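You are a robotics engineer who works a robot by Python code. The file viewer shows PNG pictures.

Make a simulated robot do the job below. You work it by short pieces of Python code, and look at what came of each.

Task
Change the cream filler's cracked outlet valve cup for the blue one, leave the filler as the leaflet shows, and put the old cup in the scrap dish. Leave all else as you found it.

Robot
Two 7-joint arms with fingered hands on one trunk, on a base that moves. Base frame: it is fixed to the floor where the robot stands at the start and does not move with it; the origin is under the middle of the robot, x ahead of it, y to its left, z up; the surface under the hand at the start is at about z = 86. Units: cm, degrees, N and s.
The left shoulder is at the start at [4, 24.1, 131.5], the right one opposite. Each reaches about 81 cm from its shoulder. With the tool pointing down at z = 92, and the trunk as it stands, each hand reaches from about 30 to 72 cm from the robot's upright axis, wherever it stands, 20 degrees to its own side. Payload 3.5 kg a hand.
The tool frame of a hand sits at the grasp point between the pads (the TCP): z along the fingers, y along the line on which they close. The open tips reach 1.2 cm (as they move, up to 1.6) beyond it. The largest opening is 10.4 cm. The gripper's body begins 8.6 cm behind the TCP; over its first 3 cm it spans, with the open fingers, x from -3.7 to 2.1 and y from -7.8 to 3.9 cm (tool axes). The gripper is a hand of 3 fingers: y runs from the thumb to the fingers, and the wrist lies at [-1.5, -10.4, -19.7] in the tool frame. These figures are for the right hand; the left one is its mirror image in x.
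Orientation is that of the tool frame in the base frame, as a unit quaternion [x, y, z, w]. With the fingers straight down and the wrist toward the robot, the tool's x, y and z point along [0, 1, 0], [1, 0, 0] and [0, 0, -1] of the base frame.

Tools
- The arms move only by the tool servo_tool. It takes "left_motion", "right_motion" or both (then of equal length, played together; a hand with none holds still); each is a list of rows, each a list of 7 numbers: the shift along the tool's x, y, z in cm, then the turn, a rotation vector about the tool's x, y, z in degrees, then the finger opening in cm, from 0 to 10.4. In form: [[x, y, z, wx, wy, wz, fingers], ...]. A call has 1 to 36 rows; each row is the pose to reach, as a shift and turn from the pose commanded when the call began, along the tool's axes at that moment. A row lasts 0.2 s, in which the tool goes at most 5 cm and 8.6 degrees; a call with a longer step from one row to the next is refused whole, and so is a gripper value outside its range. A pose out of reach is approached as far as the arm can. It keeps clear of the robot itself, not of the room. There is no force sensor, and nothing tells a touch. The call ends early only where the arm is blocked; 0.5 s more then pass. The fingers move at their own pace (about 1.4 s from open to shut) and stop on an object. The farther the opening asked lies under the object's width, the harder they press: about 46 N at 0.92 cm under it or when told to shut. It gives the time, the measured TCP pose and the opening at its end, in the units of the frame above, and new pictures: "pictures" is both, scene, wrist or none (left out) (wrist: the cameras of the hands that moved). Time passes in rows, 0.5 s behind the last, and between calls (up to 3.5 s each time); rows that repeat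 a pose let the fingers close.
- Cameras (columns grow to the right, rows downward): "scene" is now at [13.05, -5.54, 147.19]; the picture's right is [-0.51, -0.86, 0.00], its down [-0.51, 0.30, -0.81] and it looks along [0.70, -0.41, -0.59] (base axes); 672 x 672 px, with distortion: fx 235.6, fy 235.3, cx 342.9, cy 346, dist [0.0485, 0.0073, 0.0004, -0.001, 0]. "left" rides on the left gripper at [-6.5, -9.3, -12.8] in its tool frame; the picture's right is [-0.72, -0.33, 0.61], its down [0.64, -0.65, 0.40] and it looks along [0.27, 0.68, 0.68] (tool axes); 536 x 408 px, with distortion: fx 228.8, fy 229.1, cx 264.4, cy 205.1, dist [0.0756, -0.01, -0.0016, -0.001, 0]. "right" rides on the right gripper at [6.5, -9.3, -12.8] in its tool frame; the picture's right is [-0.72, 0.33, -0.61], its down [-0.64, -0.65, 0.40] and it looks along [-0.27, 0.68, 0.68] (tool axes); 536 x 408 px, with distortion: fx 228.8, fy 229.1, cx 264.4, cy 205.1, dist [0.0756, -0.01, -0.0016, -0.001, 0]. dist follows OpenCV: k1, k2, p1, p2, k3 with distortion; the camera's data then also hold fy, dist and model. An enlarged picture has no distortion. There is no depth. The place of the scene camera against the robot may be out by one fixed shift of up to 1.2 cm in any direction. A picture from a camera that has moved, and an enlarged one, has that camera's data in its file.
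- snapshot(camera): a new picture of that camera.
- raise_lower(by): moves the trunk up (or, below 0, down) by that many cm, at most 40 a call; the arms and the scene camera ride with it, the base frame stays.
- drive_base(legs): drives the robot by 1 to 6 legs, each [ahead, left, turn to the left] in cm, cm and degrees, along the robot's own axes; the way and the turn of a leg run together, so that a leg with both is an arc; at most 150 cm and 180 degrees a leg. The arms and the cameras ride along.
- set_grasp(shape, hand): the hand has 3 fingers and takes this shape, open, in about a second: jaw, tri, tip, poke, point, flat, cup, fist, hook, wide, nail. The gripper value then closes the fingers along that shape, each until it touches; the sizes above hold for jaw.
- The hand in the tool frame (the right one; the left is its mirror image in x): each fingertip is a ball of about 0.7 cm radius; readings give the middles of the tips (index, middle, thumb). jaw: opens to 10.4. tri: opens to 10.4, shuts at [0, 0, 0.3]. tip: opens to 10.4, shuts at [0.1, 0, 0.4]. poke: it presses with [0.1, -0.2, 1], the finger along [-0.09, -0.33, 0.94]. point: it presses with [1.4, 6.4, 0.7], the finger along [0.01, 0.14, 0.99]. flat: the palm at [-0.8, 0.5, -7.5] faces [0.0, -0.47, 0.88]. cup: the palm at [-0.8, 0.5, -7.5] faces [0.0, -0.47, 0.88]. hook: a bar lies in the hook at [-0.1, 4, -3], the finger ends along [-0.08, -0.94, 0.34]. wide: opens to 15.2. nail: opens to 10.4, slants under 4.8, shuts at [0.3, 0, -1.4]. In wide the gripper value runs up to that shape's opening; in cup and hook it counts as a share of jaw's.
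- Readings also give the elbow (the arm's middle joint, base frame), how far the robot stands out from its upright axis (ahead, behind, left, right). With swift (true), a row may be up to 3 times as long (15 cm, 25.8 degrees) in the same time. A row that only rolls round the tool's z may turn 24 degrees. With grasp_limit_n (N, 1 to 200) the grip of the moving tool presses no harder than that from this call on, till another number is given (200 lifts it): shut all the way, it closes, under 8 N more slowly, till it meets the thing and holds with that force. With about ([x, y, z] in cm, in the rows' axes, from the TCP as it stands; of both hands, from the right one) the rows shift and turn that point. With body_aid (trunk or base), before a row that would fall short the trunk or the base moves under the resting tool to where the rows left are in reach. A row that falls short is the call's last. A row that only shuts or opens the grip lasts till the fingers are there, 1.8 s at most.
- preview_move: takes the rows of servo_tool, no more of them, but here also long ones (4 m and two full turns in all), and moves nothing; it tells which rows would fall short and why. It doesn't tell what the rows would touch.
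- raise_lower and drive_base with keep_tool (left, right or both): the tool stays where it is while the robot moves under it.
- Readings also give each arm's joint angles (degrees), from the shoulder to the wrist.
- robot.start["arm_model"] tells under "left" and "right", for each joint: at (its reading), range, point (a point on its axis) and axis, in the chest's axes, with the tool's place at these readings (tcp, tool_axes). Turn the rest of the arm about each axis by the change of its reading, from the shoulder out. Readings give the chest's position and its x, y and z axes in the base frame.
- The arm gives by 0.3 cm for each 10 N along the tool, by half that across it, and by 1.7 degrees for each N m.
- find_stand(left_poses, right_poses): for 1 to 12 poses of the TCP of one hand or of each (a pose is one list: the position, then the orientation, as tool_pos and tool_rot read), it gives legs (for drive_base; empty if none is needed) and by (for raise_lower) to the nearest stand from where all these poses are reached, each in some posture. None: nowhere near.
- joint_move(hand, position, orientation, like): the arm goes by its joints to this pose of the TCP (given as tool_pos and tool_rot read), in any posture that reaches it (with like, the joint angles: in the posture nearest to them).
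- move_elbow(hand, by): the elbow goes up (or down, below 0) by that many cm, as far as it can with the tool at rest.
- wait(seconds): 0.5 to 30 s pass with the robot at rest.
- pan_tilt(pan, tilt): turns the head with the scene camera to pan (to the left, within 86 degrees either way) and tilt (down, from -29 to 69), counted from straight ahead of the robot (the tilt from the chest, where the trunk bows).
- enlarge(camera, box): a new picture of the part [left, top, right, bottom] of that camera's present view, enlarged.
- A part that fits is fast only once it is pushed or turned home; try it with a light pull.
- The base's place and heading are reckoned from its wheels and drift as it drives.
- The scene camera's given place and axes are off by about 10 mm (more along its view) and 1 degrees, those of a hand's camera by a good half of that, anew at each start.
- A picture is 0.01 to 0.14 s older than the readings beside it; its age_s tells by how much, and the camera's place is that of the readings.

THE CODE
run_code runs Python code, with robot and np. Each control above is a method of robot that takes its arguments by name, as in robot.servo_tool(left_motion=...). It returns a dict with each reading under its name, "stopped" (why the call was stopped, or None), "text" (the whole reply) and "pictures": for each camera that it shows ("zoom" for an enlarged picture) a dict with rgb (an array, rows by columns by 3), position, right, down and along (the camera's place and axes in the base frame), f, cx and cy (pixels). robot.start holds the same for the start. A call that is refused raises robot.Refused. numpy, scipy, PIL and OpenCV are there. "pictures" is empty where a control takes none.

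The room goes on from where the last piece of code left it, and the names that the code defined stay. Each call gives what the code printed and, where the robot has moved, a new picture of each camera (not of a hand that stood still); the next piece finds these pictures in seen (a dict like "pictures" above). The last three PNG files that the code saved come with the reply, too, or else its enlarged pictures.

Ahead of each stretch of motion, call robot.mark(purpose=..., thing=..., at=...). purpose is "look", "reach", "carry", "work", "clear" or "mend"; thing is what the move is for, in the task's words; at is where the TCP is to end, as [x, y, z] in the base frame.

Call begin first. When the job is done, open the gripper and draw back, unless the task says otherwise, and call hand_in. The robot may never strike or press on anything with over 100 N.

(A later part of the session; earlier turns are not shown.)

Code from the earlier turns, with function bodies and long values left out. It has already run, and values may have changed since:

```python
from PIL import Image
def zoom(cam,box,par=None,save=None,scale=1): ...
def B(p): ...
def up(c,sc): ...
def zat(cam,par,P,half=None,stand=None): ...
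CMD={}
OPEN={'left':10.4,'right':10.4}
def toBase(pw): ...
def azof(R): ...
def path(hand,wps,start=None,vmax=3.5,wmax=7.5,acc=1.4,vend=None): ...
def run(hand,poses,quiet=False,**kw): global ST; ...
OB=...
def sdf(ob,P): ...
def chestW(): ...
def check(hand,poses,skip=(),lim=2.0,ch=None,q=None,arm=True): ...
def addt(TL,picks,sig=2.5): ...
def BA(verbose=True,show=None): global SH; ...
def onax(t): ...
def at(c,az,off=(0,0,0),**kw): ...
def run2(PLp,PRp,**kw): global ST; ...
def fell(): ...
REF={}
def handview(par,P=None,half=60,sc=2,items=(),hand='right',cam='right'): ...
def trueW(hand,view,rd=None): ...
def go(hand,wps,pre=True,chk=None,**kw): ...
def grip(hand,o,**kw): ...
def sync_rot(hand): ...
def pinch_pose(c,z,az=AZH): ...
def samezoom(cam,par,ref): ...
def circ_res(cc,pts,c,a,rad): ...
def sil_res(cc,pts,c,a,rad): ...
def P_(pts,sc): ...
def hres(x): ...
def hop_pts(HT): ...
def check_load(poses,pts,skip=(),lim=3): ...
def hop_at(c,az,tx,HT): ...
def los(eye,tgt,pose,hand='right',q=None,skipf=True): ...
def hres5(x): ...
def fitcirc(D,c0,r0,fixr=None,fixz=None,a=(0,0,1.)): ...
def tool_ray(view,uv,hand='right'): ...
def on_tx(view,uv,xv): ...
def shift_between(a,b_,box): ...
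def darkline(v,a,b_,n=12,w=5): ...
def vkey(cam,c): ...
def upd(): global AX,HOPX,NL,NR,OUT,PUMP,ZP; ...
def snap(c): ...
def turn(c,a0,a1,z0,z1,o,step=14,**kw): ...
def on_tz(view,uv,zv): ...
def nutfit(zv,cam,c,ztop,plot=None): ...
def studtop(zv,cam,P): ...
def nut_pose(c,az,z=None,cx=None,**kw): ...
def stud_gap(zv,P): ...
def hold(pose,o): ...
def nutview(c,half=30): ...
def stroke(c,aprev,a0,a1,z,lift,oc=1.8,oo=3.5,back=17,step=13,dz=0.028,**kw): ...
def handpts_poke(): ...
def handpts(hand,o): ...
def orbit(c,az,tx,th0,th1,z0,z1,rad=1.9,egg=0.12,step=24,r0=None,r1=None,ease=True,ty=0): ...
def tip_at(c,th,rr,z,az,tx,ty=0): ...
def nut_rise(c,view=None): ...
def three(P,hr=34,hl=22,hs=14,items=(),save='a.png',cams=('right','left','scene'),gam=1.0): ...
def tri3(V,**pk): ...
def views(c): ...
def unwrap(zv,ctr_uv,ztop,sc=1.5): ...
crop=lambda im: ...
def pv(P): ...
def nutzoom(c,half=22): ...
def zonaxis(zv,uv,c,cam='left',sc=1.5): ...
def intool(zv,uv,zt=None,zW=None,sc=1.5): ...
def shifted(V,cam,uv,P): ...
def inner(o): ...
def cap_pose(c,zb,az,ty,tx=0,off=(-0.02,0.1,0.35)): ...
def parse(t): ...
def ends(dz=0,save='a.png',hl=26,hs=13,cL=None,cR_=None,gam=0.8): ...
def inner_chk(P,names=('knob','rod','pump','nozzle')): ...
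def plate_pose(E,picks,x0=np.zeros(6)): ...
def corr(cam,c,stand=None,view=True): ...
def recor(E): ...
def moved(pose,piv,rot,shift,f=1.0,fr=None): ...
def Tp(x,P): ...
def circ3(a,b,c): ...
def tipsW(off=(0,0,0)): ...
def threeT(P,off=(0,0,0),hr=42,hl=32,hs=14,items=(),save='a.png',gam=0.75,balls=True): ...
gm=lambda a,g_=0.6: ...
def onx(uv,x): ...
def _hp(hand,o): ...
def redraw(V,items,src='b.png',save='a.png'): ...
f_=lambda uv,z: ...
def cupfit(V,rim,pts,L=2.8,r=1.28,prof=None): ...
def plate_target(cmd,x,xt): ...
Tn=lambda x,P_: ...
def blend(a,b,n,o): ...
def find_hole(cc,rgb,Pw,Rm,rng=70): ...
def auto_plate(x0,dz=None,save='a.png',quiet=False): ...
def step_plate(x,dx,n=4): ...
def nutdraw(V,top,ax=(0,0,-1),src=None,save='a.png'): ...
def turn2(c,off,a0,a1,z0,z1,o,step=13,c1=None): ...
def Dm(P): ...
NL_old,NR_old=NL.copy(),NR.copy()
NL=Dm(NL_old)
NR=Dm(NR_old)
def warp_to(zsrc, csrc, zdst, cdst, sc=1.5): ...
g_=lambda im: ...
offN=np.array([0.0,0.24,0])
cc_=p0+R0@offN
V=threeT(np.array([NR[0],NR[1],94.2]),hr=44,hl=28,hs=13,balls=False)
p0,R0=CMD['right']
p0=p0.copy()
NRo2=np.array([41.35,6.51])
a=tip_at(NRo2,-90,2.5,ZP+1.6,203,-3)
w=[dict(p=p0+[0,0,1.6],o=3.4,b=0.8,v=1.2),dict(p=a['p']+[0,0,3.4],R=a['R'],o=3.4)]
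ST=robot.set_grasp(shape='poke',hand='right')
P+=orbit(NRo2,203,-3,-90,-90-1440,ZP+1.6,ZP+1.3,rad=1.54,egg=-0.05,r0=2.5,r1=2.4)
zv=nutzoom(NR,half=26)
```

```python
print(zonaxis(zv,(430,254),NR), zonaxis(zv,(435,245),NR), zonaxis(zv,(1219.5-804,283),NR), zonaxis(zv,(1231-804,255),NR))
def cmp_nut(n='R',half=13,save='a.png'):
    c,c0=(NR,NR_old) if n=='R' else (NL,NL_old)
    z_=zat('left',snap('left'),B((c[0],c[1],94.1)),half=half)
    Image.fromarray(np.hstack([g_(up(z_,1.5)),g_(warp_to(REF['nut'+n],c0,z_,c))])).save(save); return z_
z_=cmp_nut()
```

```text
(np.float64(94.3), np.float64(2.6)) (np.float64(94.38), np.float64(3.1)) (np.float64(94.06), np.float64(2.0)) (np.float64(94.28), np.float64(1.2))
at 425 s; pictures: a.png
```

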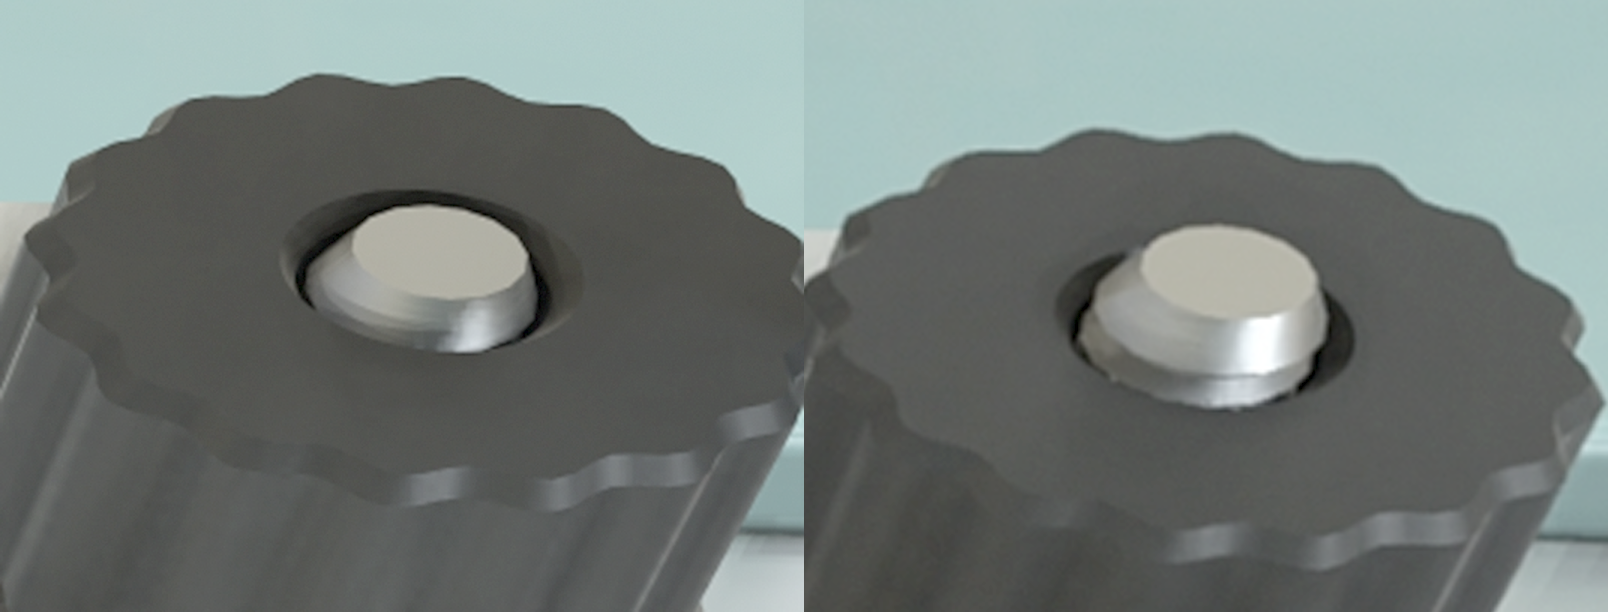

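```python
P=orbit(NRo2,203,-3,-90,-90-588,ZP+1.28,ZP+1.18,rad=1.54,egg=-0.05,r0=2.4,r1=2.4)
pe,Re,_=P[-1]
gT=at((41.36,6.48,97.6),222,(-0.1,0.2,0))
P+=path('right',[dict(p=pe+[0.1,-0.2,2.6],b=1),dict(p=gT['p']+[0,-0.8,0.6],R=gT['R'])],start=P[-1]); check('right',P,skip=('nutR',)); pv(P)
run('right',P)
z_=cmp_nut()
```

```text
31 rows; clearances {'body': (0.4, 'tip', 24), 'disc': (1.25, 'fing', 21)} ik err 0.02 end q [92.0, 38.0, -125.0, 141.0, 22.0, -76.0, 106.0]
every row is in reach
right fingertips at the last pose, as now bent (base frame): [[54.5, -23.3, 98.0], [54.7, -24.4, 102.9], [54.3, -23.0, 102.3]]
>> ["right joints allow a turn about the tool's z of: [80.0, -60.0]"]
right t=431.1 tcp [40.99  5.52 98.18] az 222.1 err [-0.15 -0.1  -0.02] rot [ 0.07 -0.25  0.07] open 0.01 elbow [ 51. -22. 129.] q [91.0, 38.0, -125.0, 140.0, 21.0, -76.0, 106.0] stopped None
at 431 s; pictures: scene, right, a.png
```

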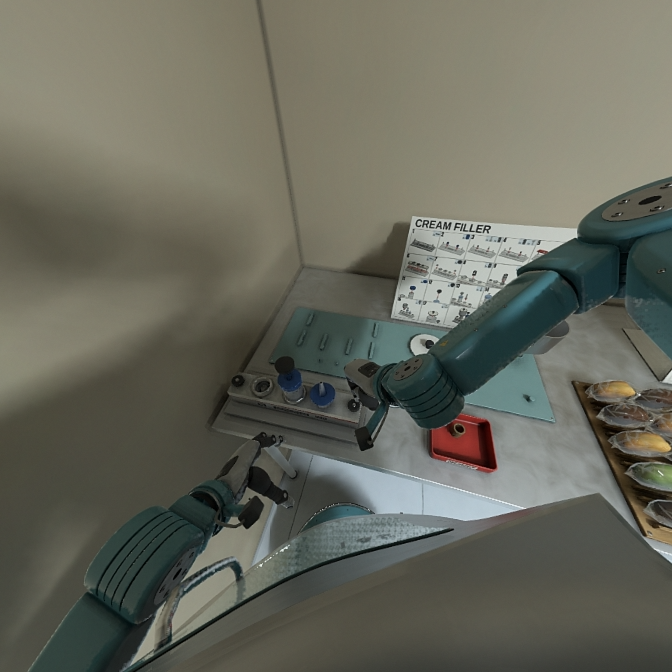

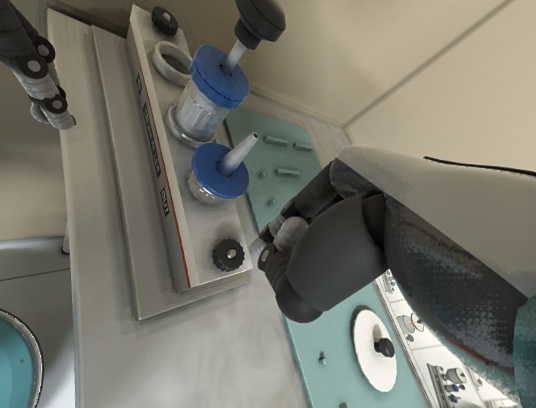

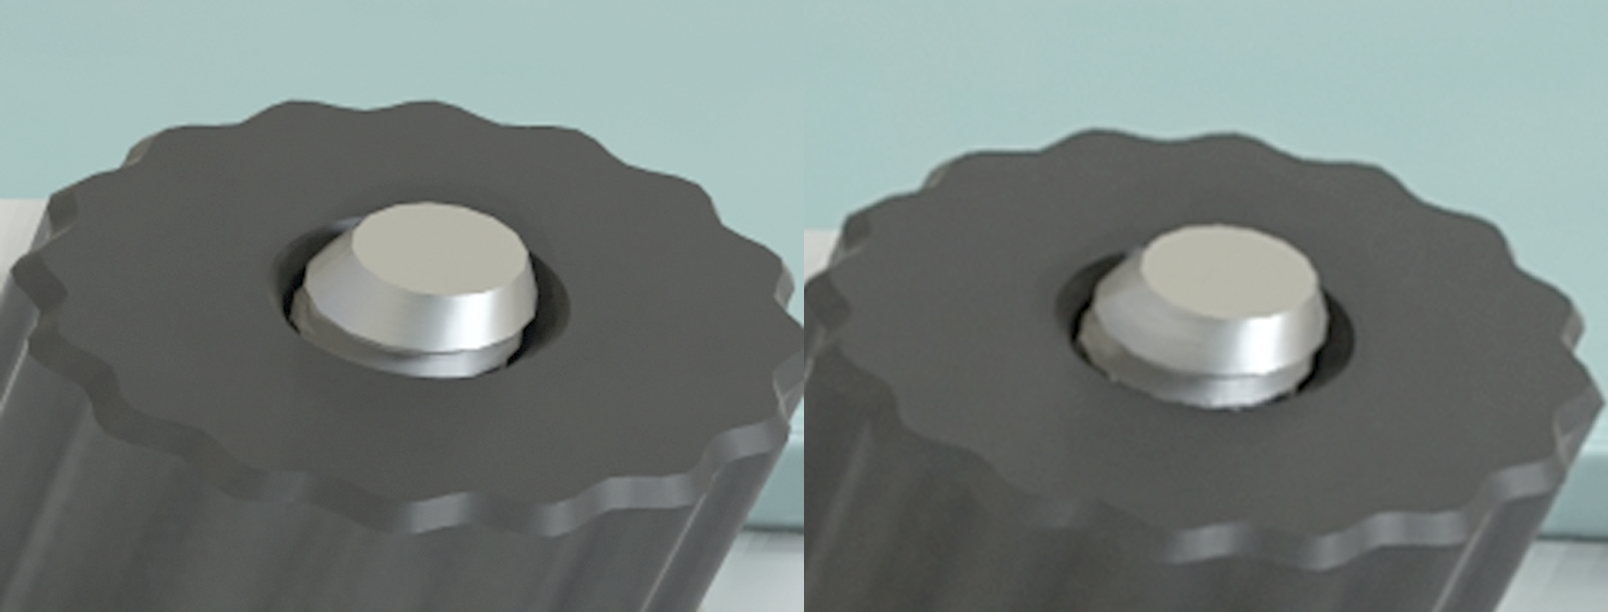

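```python
ST=robot.set_grasp(shape='jaw',hand='right'); OPEN['right']=10.4
offT=np.array([-0.12,0.22,0]); cT=np.array([41.39,6.52]); zT=94.02
g=at((cT[0],cT[1],zT),228,offT)
P=blend(CMD['right'],(g['p']+[0,0,2.2],g['R']),4,3.6)+[(g['p']+[0,0,z],g['R'],3.6) for z in (1.5,0.8,0.3,0)]
check('right',P); run('right',P)
V=threeT(np.array([NR[0],NR[1],94.0]),hr=44,hl=28,hs=13,balls=False)
```

```text
8 rows; clearances {'nutR': (0.36, 'fing', 7), 'disc': (0.67, 'fing', 7), 'body': (0.25, 'fing', 7), 'union': (1.62, 'fing', 7)} ik err 0.01 end q [87.0, 37.0, -128.0, 133.0, 14.0, -68.0, 103.0]
>> ["right joints allow a turn about the tool's z of: [90.0, -60.0]"]
right t=434.1 tcp [41.22  6.35 94.  ] az 228.2 err [ 0.07 -0.09 -0.02] rot [-0.15 -0.21  0.17] open 3.7 elbow [ 51. -22. 126.] q [85.0, 38.0, -126.0, 134.0, 14.0, -69.0, 101.0] stopped None
at 434 s; pictures: scene, right, a.png
```

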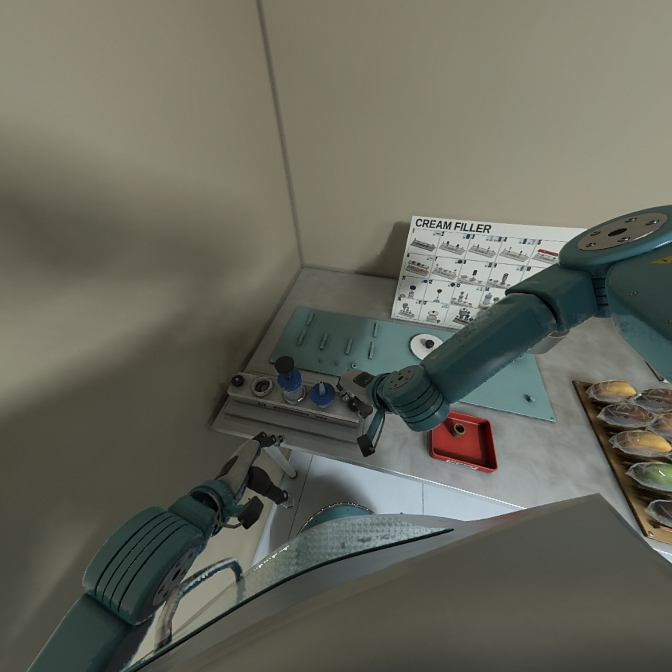

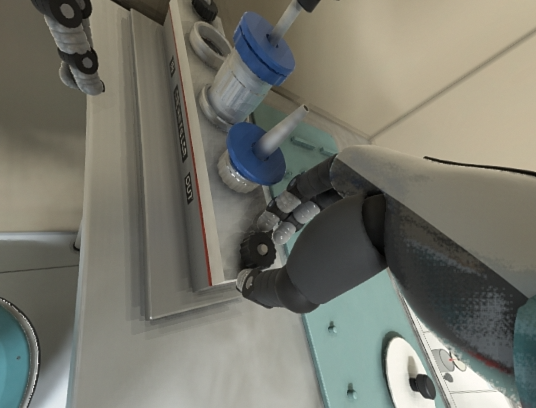

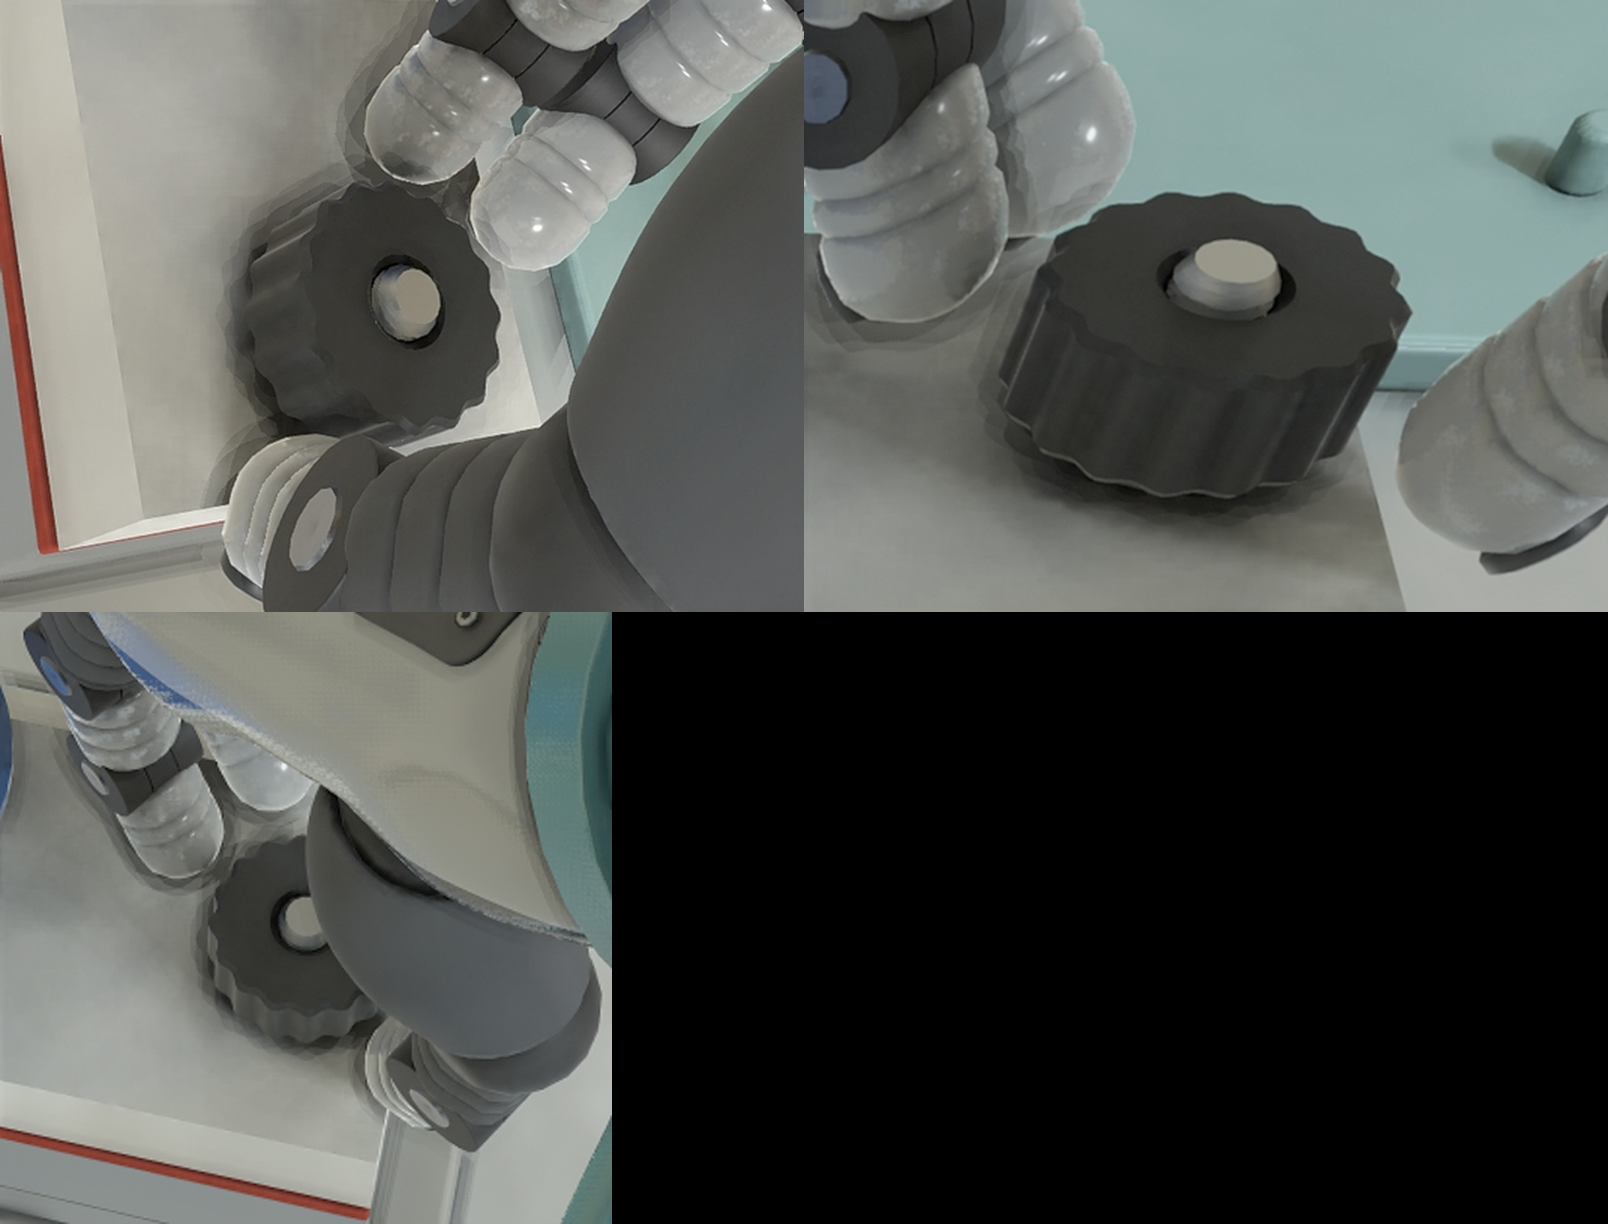

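```python
t_=intool(V['right'][2],(408,301),zW=94.12); print(t_)
def rfix(): 
    z=zoom('right',[222,220,298,278],snap('right')); return g_(up(z,1.0))
p0,R0=CMD['right']; d=R0@np.array([t_[0]+0.08,t_[1]-0.24,0]); d=np.clip(d,-0.12,0.12); cT2=cT+d[:2]; print(d)
g=at((cT2[0],cT2[1],zT),228,offT)
run('right',[(g['p'],g['R'],3.0),(g['p'],g['R'],1.85),(g['p'],g['R'],1.85)]); print(ST['right_fingertips'])
IMS=[rfix()]
run('right',turn2(cT2,offT,228,183,zT,zT-0.015,1.85,step=10,c1=cT2+[-0.05,-0.03])); print(ST['right_fingertips'])
IMS.append(rfix())
Image.fromarray(np.hstack(IMS)).save('a.png')
```

```text
[ 0.08  0.24 -0.12]
[-0.12  0.1   0.  ]
>> ["right joints allow a turn about the tool's z of: [90.0, -60.0]"]
right t=435.8 tcp [40.89  6.49 93.92] az 228.2 err [-0.14 -0.05 -0.1 ] rot [-0.02 -0.11  0.17] open 1.9 elbow [ 51. -22. 126.] q [84.0, 38.0, -126.0, 134.0, 14.0, -69.0, 101.0] stopped None
[[0.77, 1.64, 0.4], [-1.18, 1.75, 0.28], [-0.01, -1.66, 0.24]]
>> ["right joints allow a turn about the tool's z of: [40.0, -100.0]"]
right t=437.3 tcp [40.93  6.69 93.93] az 182.7 err [-0.06 -0.02 -0.07] rot [ 0.17 -0.37 -0.26] open 2.12 elbow [ 49. -16. 120.] q [71.0, 25.0, -110.0, 127.0, 28.0, -107.0, 132.0] stopped None
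[[0.64, 1.68, 0.38], [-1.09, 1.8, 0.37], [-0.01, -1.72, 0.24]]
at 437 s; pictures: scene, right, a.png
```

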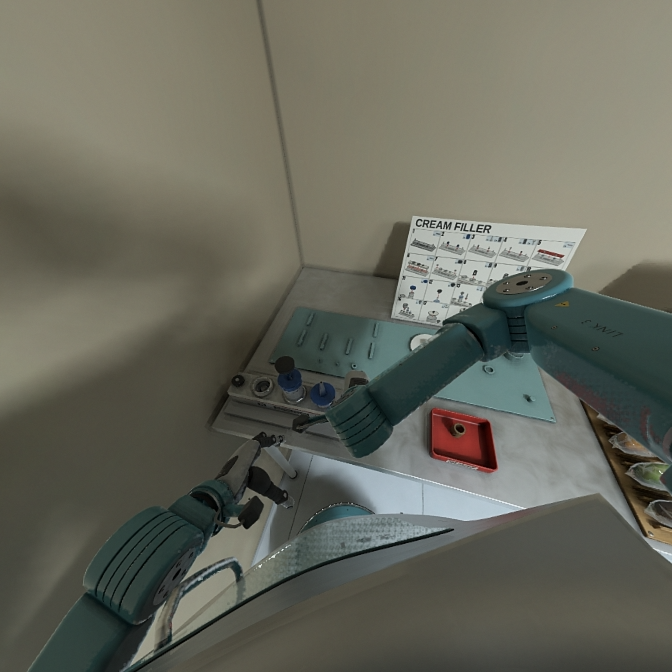

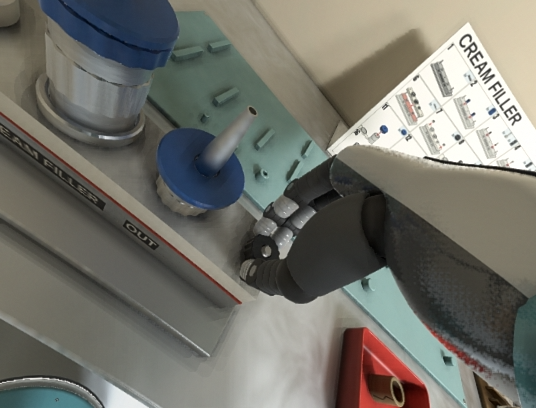

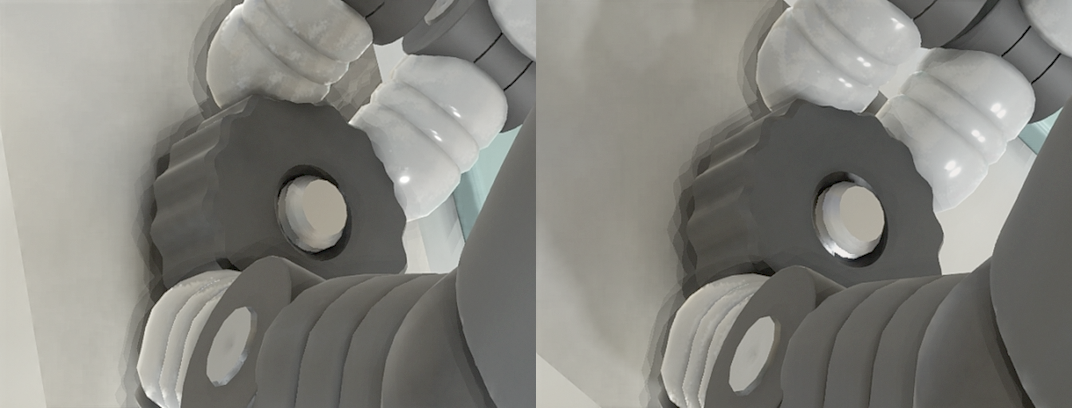

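```python
cT3=cT2+[-0.05,-0.03]
run('right',turn2(cT3,offT,183,168,zT-0.015,zT-0.02,1.85,step=6)); print(ST['right_fingertips'])
IMS.append(rfix())
Image.fromarray(np.hstack(IMS[-3:])).save('a.png')
```

```text
>> ["right joints allow a turn about the tool's z of: [30.0, -120.0]"]
right t=438.4 tcp [41.07  6.69 93.91] az 168.0 err [ 0.04 -0.06 -0.09] rot [ 0.02 -0.16 -0.01] open 2.05 elbow [ 48. -14. 118.] q [68.0, 21.0, -105.0, 122.0, 35.0, -114.0, 143.0] stopped None
[[0.64, 1.68, 0.38], [-1.09, 1.8, 0.37], [0.12, -1.69, 0.32]]
at 439 s; pictures: scene, right, a.png
```

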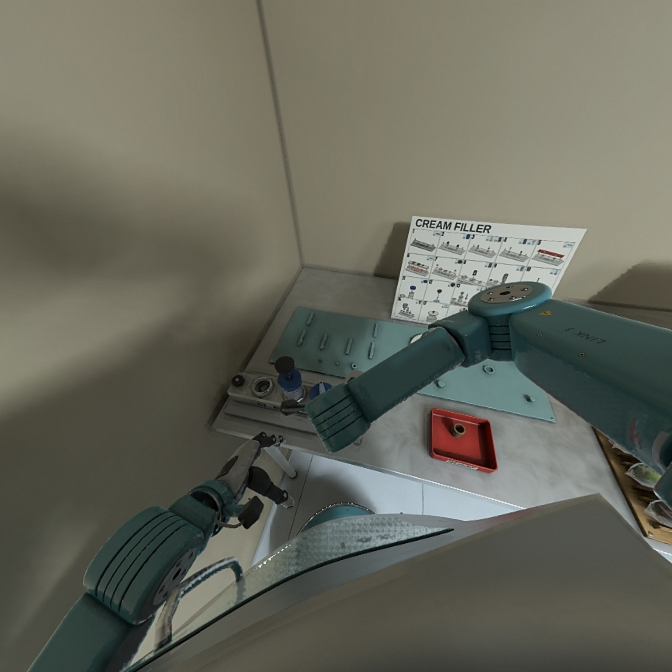

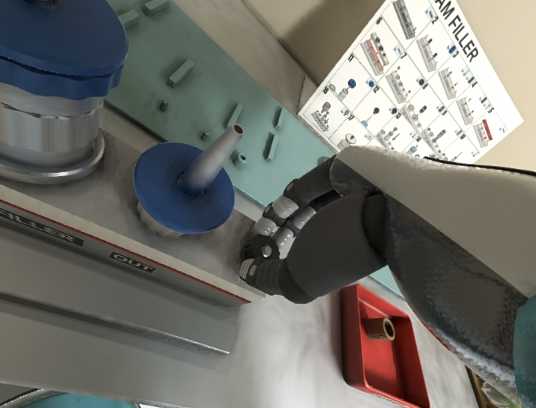

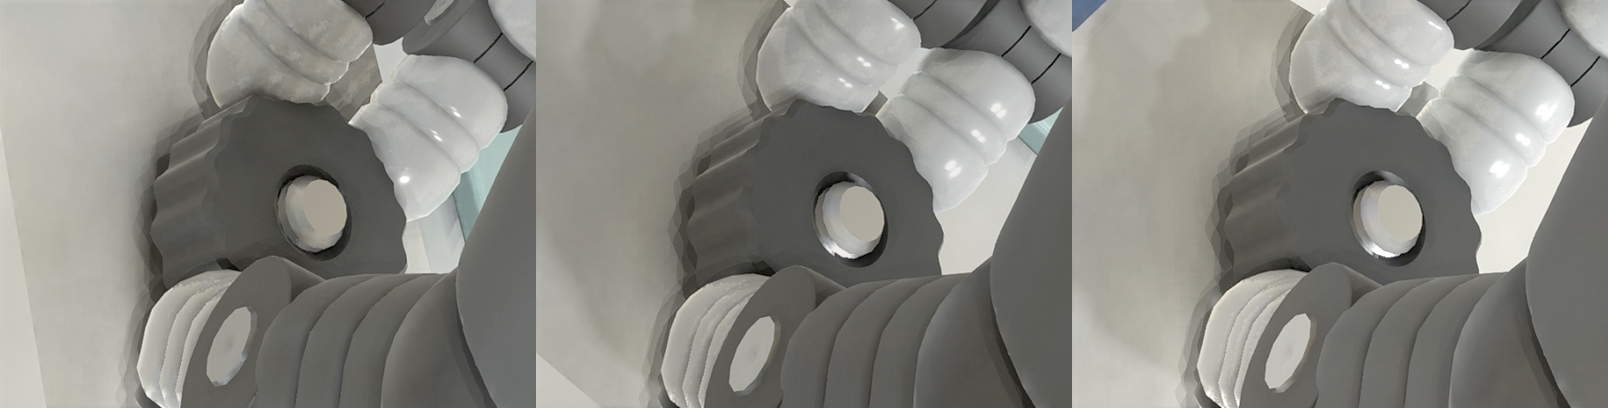

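```python
run('right',turn2(cT3,offT,168,150,zT-0.02,zT-0.025,1.85,step=6)); print(ST['right_fingertips'])
IMS.append(rfix())
Image.fromarray(np.hstack(IMS[-3:])).save('a.png')
```

```text
>> ["right joints allow a turn about the tool's z of: [10.0, -130.0]"]
right t=441.9 tcp [41.21  6.85 94.05] az 149.8 err [0.12 0.04 0.06] rot [ 0.05 -0.57 -0.22] open 2.11 elbow [ 48. -11. 120.] q [72.0, 16.0, -106.0, 115.0, 50.0, -116.0, 162.0] stopped None
[[0.64, 1.68, 0.38], [-1.09, 1.8, 0.37], [-0.11, -1.82, 0.19]]
at 442 s; pictures: scene, right, a.png
```

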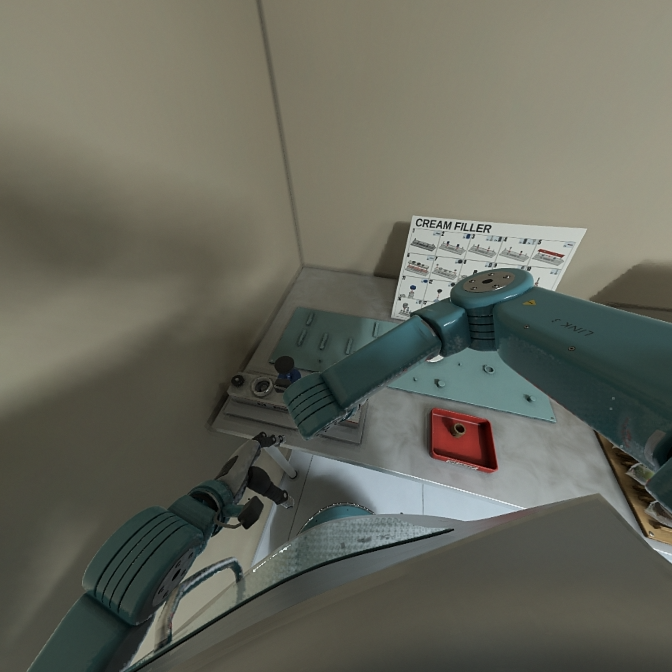

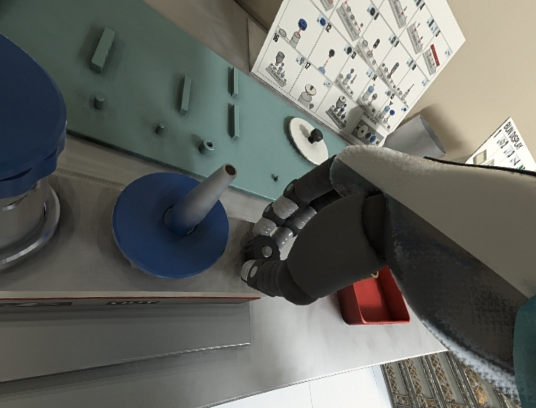

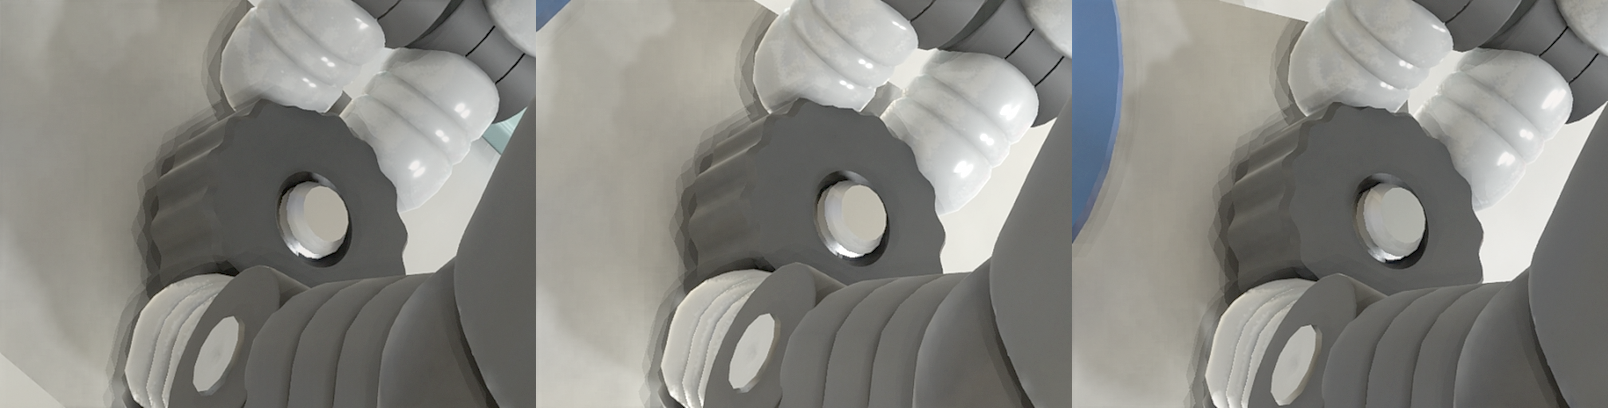

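```python
P=hold(CMD['right'],3.4)+turn2(cT3,offT,150,205,zT-0.025,zT-0.025,3.4,step=14,c1=cT2+[0.03,-0.03])
check('right',P); run('right',P)
z_=cmp_nut(save='a.png')
V=threeT(np.array([NR[0],NR[1],94.0]),hr=44,hl=28,hs=13,balls=False,save='b.png'); Image.open('b.png').crop((0,0,1608,612)).save('b.png')
```

```text
5 rows; clearances {'nutR': (0.14, 'fing', 0), 'body': (0.22, 'fing', 0)} ik err 0.01 end q [89.0, 24.0, -130.0, 132.0, 25.0, -85.0, 129.0]
>> ["right joints allow a turn about the tool's z of: [60.0, -80.0]"]
right t=444.2 tcp [40.9   6.57 94.04] az 205.1 err [-0.15 -0.04  0.05] rot [-0.23 -0.28  0.15] open 3.44 elbow [ 51. -16. 127.] q [86.0, 26.0, -127.0, 132.0, 24.0, -87.0, 126.0] stopped None
at 444 s; pictures: scene, right, a.png, b.png
```

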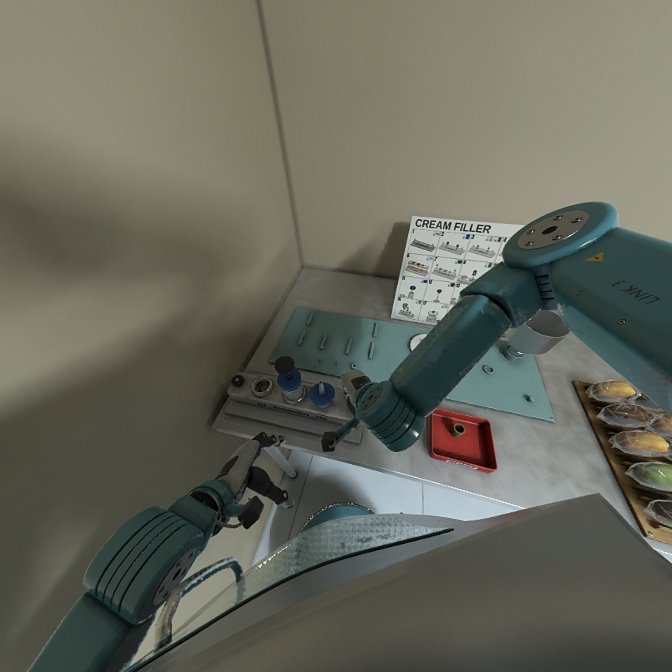

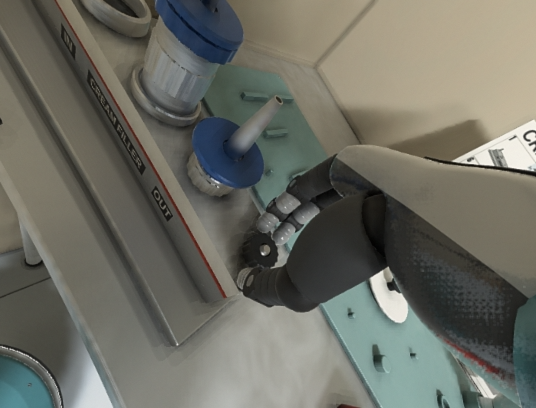

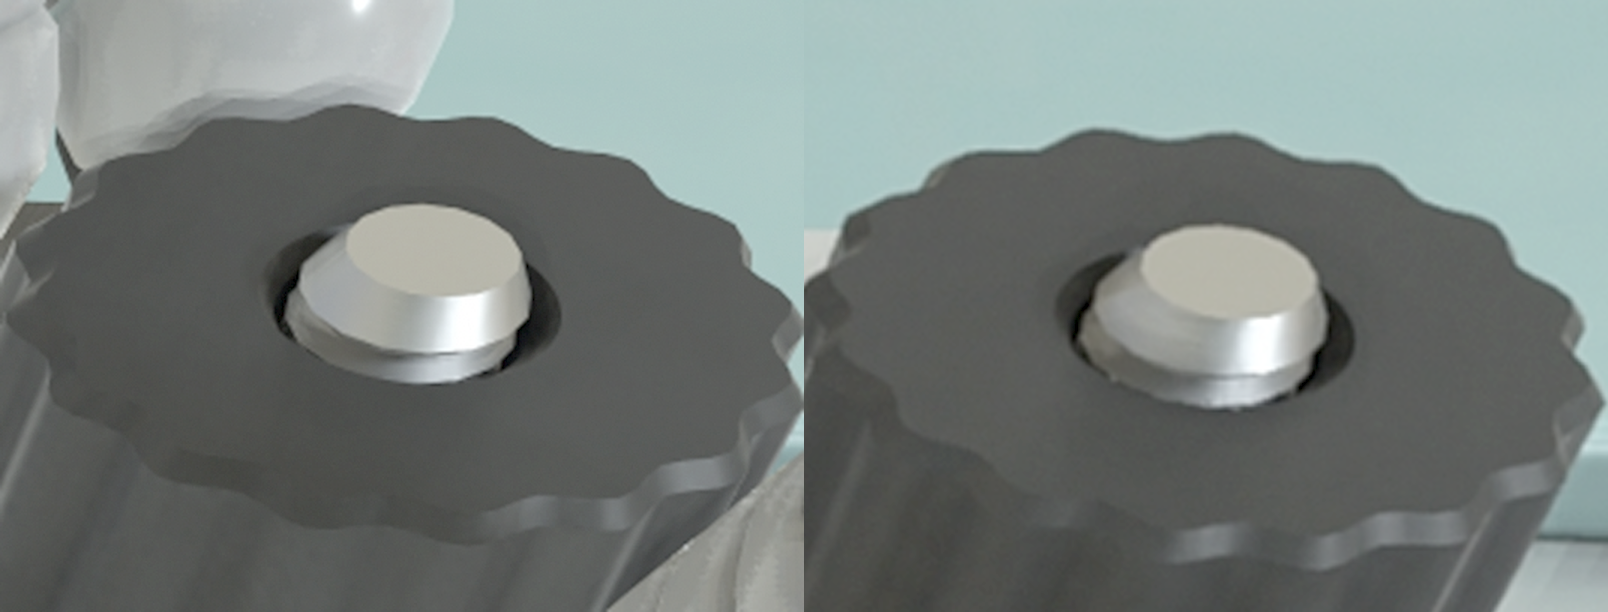

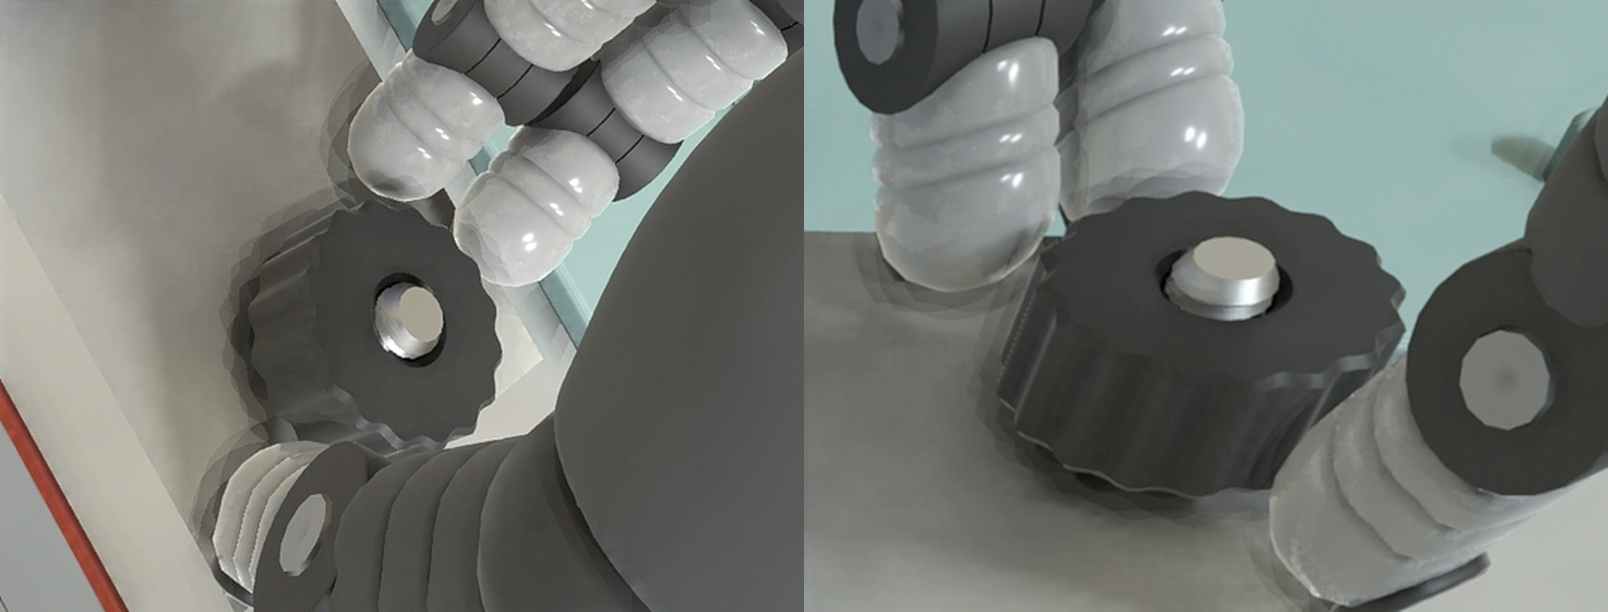

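```python
cT4=cT2+[0.03,-0.03]; z4=zT-0.025
run('right',hold(CMD['right'],1.85)*2); print(ST['right_fingertips'])
IMS=[rfix()]
run('right',turn2(cT4,offT,205,187,z4,z4,1.85,step=6,c1=cT4+[-0.02,-0.02])); print(ST['right_fingertips'])
IMS.append(rfix())
Image.fromarray(np.hstack(IMS[-3:])).save('a.png')
z_=cmp_nut(save='b.png')
```

```text
>> ["right joints allow a turn about the tool's z of: [60.0, -80.0]"]
right t=445.4 tcp [41.03  6.53 93.88] az 205.1 err [-0.03 -0.08 -0.11] rot [-0.23 -0.28  0.15] open 2.23 elbow [ 51. -16. 126.] q [86.0, 26.0, -127.0, 132.0, 24.0, -87.0, 127.0] stopped None
[[0.7, 1.69, 0.38], [-1.03, 1.8, 0.32], [0.04, -1.65, 0.24]]
>> ["right joints allow a turn about the tool's z of: [50.0, -90.0]"]
right t=446.5 tcp [40.97  6.58 93.92] az 187.1 err [-0.08 -0.08 -0.07] rot [ 0.04 -0.16  0.09] open 2.22 elbow [ 50. -14. 124.] q [80.0, 22.0, -120.0, 128.0, 32.0, -99.0, 138.0] stopped None
[[0.62, 1.74, 0.34], [-1.03, 1.8, 0.32], [0.04, -1.65, 0.24]]
at 446 s; pictures: scene, right, a.png, b.png
```

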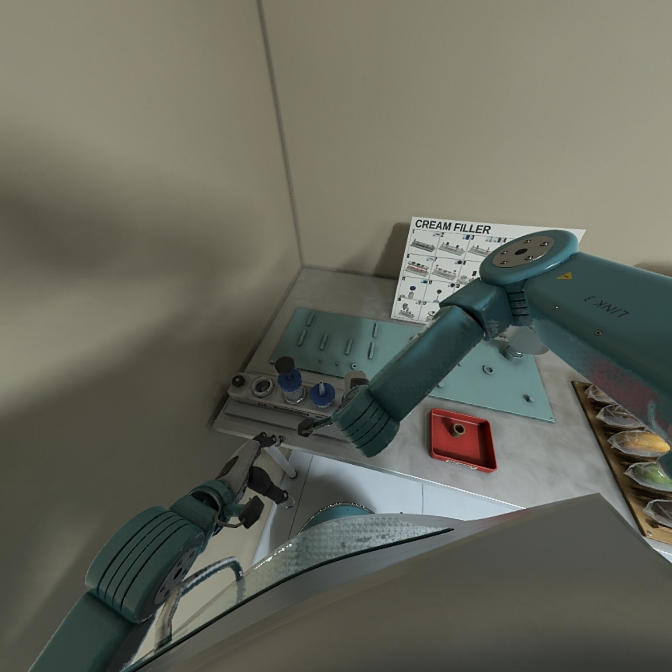

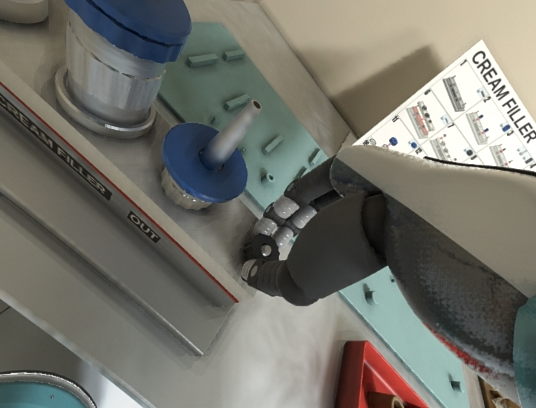

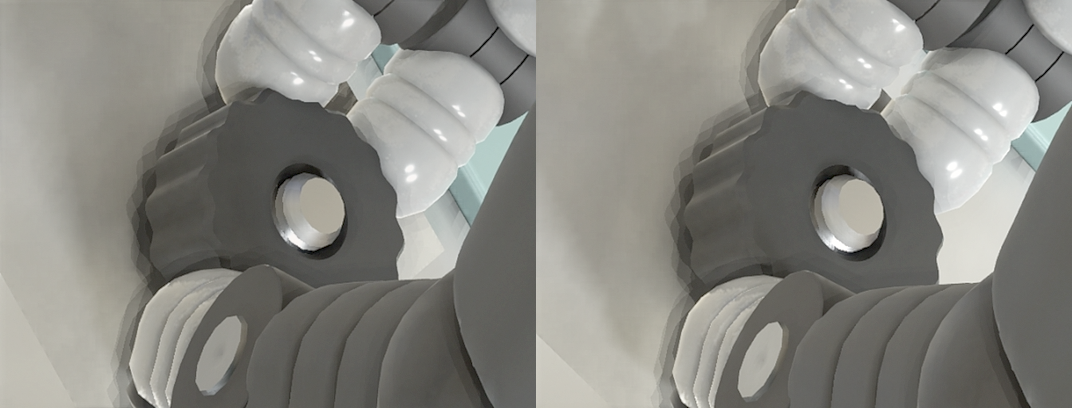

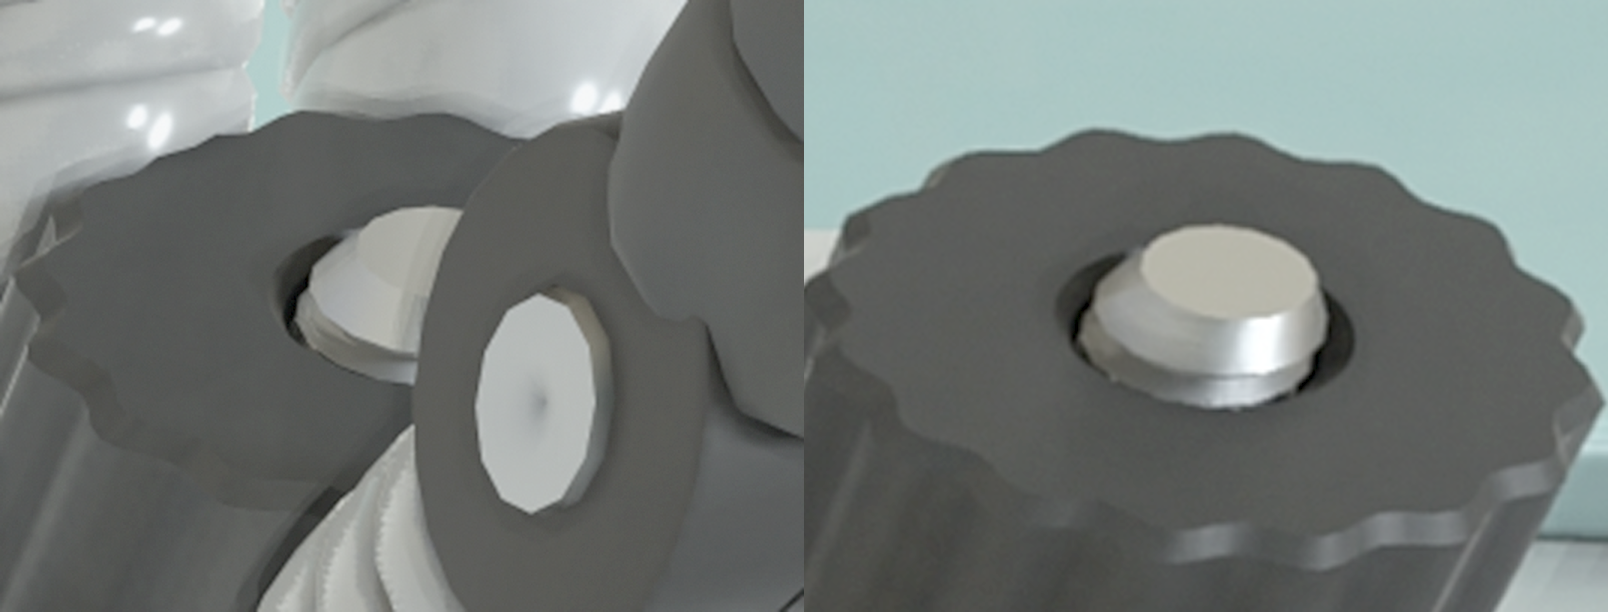

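```python
cT5=cT4+[-0.02,-0.02]
run('right',turn2(cT5,offT,187,173,z4,z4,1.85,step=5)); print(ST['right_fingertips'])
IMS.append(rfix())
Image.fromarray(np.hstack(IMS[-3:])).save('a.png')
z_=cmp_nut(save='b.png')
```

```text
>> ["right joints allow a turn about the tool's z of: [30.0, -110.0]"]
right t=447.6 tcp [41.15  6.75 93.98] az 172.9 err [ 0.07  0.03 -0.01] rot [ 0.02 -0.16 -0.09] open 2.19 elbow [ 49. -12. 122.] q [78.0, 19.0, -115.0, 124.0, 40.0, -106.0, 147.0] stopped None
[[0.62, 1.74, 0.34], [-1.03, 1.8, 0.32], [-0.11, -1.64, 0.25]]
at 448 s; pictures: scene, right, a.png, b.png
```

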